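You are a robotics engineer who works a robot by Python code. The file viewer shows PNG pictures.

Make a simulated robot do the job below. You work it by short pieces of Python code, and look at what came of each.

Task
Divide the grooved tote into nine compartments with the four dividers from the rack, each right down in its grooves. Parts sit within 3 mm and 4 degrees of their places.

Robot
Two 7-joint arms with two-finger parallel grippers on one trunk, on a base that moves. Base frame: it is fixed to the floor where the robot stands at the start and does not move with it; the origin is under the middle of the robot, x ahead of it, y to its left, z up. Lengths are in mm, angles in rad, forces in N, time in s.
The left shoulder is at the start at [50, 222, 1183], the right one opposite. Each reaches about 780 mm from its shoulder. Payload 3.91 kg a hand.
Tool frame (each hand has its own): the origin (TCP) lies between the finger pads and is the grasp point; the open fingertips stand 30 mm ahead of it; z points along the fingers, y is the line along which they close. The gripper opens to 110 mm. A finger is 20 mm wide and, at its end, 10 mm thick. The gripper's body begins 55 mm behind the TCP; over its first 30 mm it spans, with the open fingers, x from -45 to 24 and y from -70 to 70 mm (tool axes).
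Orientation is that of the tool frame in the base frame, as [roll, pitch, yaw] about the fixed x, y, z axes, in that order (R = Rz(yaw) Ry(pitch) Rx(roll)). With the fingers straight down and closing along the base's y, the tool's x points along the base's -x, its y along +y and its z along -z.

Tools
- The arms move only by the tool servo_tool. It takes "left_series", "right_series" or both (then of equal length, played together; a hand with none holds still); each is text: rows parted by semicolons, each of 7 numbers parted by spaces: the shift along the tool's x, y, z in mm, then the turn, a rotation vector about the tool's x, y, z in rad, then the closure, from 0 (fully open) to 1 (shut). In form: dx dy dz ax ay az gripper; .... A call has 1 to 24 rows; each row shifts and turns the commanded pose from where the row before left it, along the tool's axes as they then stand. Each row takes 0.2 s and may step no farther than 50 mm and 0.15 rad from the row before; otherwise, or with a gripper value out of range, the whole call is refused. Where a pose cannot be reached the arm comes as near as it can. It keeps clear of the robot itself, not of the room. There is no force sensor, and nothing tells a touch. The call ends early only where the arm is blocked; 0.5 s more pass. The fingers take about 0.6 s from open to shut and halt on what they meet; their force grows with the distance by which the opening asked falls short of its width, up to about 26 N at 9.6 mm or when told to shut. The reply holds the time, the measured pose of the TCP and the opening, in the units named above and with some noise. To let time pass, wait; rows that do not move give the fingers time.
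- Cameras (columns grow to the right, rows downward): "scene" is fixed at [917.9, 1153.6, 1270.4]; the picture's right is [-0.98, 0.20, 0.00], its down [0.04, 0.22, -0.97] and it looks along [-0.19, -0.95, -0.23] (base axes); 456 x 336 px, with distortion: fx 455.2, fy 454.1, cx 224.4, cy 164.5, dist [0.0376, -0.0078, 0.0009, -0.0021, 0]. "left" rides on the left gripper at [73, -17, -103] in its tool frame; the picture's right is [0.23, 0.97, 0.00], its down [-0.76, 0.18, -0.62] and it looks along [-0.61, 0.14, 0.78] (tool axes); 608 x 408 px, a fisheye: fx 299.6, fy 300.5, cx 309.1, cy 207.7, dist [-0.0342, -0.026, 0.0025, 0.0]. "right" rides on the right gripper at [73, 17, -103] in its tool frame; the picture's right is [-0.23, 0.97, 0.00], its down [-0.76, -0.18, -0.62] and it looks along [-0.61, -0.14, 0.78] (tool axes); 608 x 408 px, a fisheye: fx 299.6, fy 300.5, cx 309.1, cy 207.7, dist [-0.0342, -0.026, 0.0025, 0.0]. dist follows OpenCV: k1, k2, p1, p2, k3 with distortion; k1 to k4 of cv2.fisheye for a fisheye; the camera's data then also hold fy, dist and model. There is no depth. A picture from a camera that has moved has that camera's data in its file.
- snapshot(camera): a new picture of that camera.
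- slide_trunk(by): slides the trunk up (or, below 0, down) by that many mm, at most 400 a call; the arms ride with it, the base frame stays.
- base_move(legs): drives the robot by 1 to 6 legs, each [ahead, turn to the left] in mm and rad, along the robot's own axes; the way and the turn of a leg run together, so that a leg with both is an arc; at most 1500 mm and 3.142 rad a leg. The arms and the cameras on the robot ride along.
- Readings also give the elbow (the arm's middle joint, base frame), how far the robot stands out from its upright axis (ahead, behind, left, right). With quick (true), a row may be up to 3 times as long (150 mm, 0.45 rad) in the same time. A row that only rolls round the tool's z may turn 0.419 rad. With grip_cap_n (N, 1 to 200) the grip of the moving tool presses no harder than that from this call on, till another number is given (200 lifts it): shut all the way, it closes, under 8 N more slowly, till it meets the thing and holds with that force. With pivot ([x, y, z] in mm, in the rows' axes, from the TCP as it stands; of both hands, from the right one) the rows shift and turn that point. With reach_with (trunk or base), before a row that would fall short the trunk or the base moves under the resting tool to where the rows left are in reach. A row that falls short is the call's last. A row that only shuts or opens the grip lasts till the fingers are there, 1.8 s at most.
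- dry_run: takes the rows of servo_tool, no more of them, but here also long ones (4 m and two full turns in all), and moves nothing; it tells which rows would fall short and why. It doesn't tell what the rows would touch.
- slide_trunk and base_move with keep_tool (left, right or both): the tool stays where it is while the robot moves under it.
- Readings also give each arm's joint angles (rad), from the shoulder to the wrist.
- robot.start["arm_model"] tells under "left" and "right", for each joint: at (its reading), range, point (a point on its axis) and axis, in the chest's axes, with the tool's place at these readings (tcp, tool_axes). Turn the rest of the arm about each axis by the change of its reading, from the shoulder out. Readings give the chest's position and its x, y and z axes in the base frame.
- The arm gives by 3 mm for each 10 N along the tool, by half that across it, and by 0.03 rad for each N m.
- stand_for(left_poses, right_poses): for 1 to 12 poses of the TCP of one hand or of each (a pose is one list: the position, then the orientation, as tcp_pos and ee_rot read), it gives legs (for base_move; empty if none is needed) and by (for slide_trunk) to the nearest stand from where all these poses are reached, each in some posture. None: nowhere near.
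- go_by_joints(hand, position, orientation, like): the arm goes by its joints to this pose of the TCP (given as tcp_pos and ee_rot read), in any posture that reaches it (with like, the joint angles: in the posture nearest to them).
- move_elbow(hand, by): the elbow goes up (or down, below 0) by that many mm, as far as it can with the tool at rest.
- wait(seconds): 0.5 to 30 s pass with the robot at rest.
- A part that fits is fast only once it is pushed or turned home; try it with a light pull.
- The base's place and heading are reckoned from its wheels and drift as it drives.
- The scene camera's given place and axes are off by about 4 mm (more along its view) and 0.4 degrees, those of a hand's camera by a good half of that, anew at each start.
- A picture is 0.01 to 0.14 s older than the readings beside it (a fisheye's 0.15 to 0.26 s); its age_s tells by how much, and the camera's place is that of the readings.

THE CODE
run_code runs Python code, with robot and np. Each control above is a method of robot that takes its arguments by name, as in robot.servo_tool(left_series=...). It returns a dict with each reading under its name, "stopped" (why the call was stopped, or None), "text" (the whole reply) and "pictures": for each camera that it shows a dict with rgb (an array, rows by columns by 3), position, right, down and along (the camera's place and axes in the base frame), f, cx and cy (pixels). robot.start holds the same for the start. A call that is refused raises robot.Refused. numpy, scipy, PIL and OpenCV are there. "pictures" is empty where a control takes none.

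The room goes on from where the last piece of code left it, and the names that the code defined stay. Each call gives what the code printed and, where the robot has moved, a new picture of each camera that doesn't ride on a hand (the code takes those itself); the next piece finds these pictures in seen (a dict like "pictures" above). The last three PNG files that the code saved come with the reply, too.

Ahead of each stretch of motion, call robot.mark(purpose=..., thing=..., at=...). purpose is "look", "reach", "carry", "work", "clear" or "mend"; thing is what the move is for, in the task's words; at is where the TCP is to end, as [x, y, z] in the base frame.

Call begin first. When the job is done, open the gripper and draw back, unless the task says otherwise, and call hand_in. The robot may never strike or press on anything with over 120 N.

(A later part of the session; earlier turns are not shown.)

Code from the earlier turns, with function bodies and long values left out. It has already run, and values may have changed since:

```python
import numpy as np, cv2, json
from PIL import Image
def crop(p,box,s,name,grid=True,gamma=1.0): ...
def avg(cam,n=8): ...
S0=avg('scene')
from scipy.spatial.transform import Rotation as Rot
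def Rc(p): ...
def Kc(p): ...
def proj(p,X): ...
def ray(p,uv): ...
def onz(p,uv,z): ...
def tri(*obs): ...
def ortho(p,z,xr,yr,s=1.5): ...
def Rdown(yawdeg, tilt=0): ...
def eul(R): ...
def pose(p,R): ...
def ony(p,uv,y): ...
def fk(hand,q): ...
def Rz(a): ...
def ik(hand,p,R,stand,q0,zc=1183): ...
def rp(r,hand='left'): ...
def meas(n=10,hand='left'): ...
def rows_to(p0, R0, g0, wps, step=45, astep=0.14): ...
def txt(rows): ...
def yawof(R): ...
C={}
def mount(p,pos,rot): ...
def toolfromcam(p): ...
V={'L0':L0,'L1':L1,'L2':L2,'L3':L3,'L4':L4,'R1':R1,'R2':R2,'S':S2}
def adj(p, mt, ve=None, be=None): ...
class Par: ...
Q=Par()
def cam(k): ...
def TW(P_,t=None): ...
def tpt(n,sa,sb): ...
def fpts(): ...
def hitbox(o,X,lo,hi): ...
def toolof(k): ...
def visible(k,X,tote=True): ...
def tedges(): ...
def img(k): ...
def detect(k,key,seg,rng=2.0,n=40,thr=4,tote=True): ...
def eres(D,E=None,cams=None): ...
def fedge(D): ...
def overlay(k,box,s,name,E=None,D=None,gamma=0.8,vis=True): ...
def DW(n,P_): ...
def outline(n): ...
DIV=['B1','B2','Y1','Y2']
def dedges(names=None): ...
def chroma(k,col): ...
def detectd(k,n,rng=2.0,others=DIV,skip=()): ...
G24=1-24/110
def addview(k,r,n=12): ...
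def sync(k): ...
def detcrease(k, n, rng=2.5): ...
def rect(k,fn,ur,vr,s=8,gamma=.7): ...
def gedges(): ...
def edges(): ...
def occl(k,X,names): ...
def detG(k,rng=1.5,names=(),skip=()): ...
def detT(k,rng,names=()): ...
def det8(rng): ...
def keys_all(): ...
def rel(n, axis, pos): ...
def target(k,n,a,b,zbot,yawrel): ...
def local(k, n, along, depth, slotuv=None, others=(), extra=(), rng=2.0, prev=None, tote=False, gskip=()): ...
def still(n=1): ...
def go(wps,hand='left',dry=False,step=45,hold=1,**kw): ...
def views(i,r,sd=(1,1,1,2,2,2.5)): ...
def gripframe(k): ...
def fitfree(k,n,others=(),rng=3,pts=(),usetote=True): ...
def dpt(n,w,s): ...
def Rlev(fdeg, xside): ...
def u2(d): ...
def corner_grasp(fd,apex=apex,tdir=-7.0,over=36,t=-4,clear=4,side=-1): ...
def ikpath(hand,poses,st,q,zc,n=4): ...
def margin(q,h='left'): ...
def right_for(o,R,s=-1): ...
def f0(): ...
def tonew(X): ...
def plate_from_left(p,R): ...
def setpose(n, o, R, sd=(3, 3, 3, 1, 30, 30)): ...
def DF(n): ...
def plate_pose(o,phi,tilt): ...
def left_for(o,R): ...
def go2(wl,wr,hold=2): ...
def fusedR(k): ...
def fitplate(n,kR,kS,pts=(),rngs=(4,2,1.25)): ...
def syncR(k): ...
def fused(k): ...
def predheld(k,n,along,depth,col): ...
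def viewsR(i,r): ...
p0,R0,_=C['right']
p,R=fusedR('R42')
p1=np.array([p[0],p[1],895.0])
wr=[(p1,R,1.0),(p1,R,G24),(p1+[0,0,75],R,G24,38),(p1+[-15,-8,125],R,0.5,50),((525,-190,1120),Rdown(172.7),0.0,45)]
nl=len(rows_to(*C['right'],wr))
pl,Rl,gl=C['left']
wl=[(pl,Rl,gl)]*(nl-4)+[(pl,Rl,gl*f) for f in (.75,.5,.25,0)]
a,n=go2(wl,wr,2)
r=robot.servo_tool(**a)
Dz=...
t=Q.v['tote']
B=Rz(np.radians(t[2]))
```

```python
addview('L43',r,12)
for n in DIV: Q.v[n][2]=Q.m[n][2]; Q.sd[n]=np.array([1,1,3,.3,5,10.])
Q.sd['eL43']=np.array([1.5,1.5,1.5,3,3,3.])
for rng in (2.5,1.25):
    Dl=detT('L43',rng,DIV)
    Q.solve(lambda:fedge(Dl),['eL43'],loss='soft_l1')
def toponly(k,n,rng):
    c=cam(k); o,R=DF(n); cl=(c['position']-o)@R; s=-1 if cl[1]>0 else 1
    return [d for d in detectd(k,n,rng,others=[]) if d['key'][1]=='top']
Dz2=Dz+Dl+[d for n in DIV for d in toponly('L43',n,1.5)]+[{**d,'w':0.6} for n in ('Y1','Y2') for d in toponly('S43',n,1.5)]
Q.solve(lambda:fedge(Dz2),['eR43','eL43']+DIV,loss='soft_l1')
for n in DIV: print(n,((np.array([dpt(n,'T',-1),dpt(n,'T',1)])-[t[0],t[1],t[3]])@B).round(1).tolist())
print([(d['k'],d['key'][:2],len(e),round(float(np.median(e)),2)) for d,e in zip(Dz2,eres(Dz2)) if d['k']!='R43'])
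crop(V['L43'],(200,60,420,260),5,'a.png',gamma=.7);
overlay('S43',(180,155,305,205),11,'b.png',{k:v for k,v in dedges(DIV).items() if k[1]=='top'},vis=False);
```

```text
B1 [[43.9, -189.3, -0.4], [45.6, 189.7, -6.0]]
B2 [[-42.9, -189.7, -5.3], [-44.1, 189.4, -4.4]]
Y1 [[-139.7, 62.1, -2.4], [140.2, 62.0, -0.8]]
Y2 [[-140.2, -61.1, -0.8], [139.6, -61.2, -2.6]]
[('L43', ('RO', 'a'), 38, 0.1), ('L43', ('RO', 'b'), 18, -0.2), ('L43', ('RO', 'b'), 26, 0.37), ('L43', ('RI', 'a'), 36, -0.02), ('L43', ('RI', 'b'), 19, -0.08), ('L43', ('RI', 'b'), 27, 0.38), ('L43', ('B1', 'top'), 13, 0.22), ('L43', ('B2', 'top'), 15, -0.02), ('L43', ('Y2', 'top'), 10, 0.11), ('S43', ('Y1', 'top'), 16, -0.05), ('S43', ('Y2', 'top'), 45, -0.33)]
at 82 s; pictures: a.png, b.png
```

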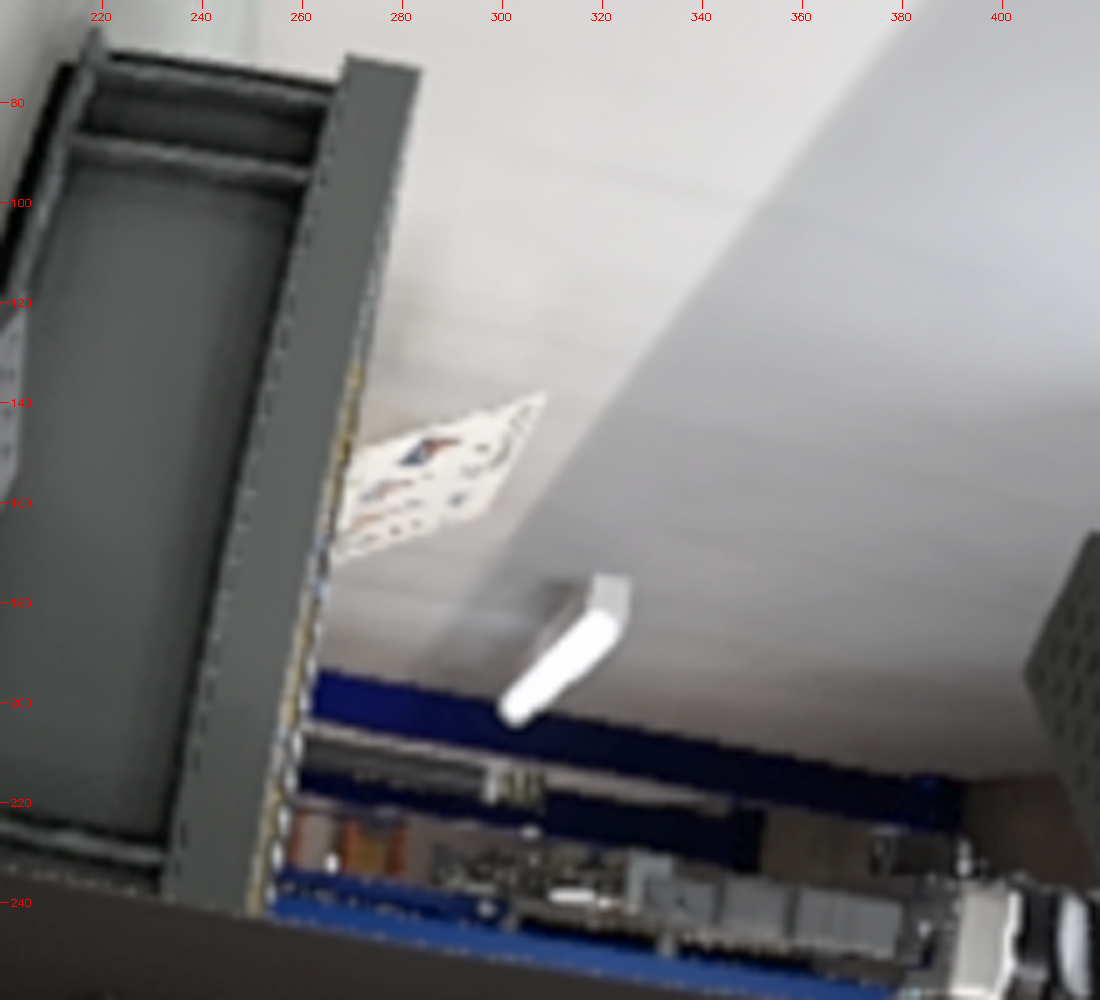

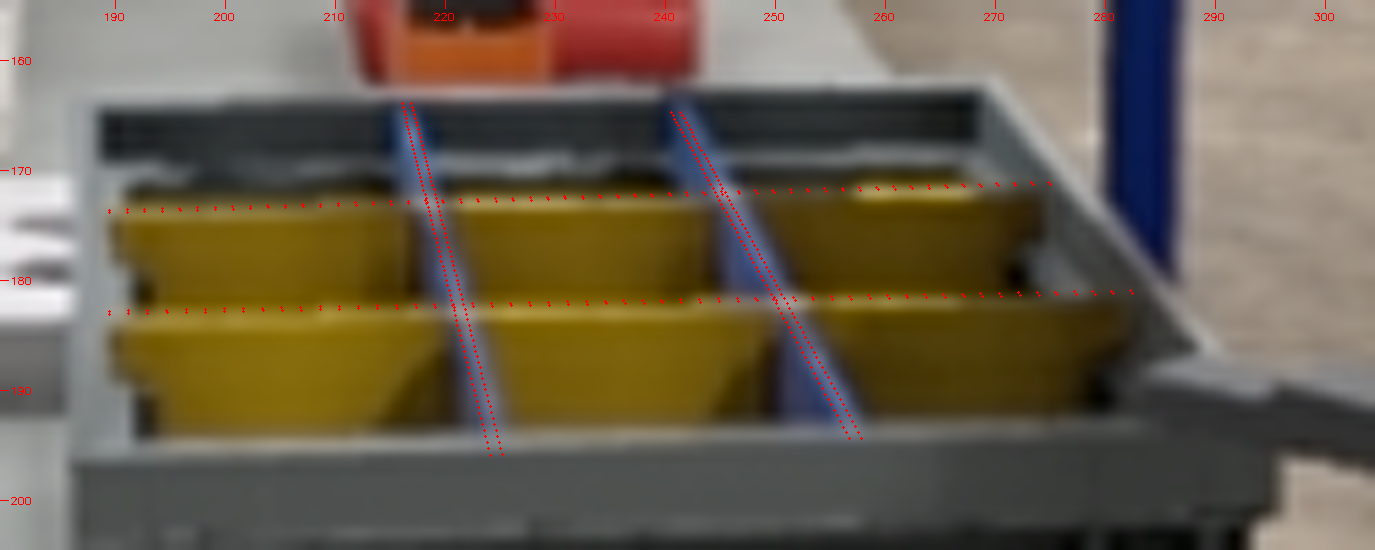

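Request:
hand_in()

```text
Handed in.
```

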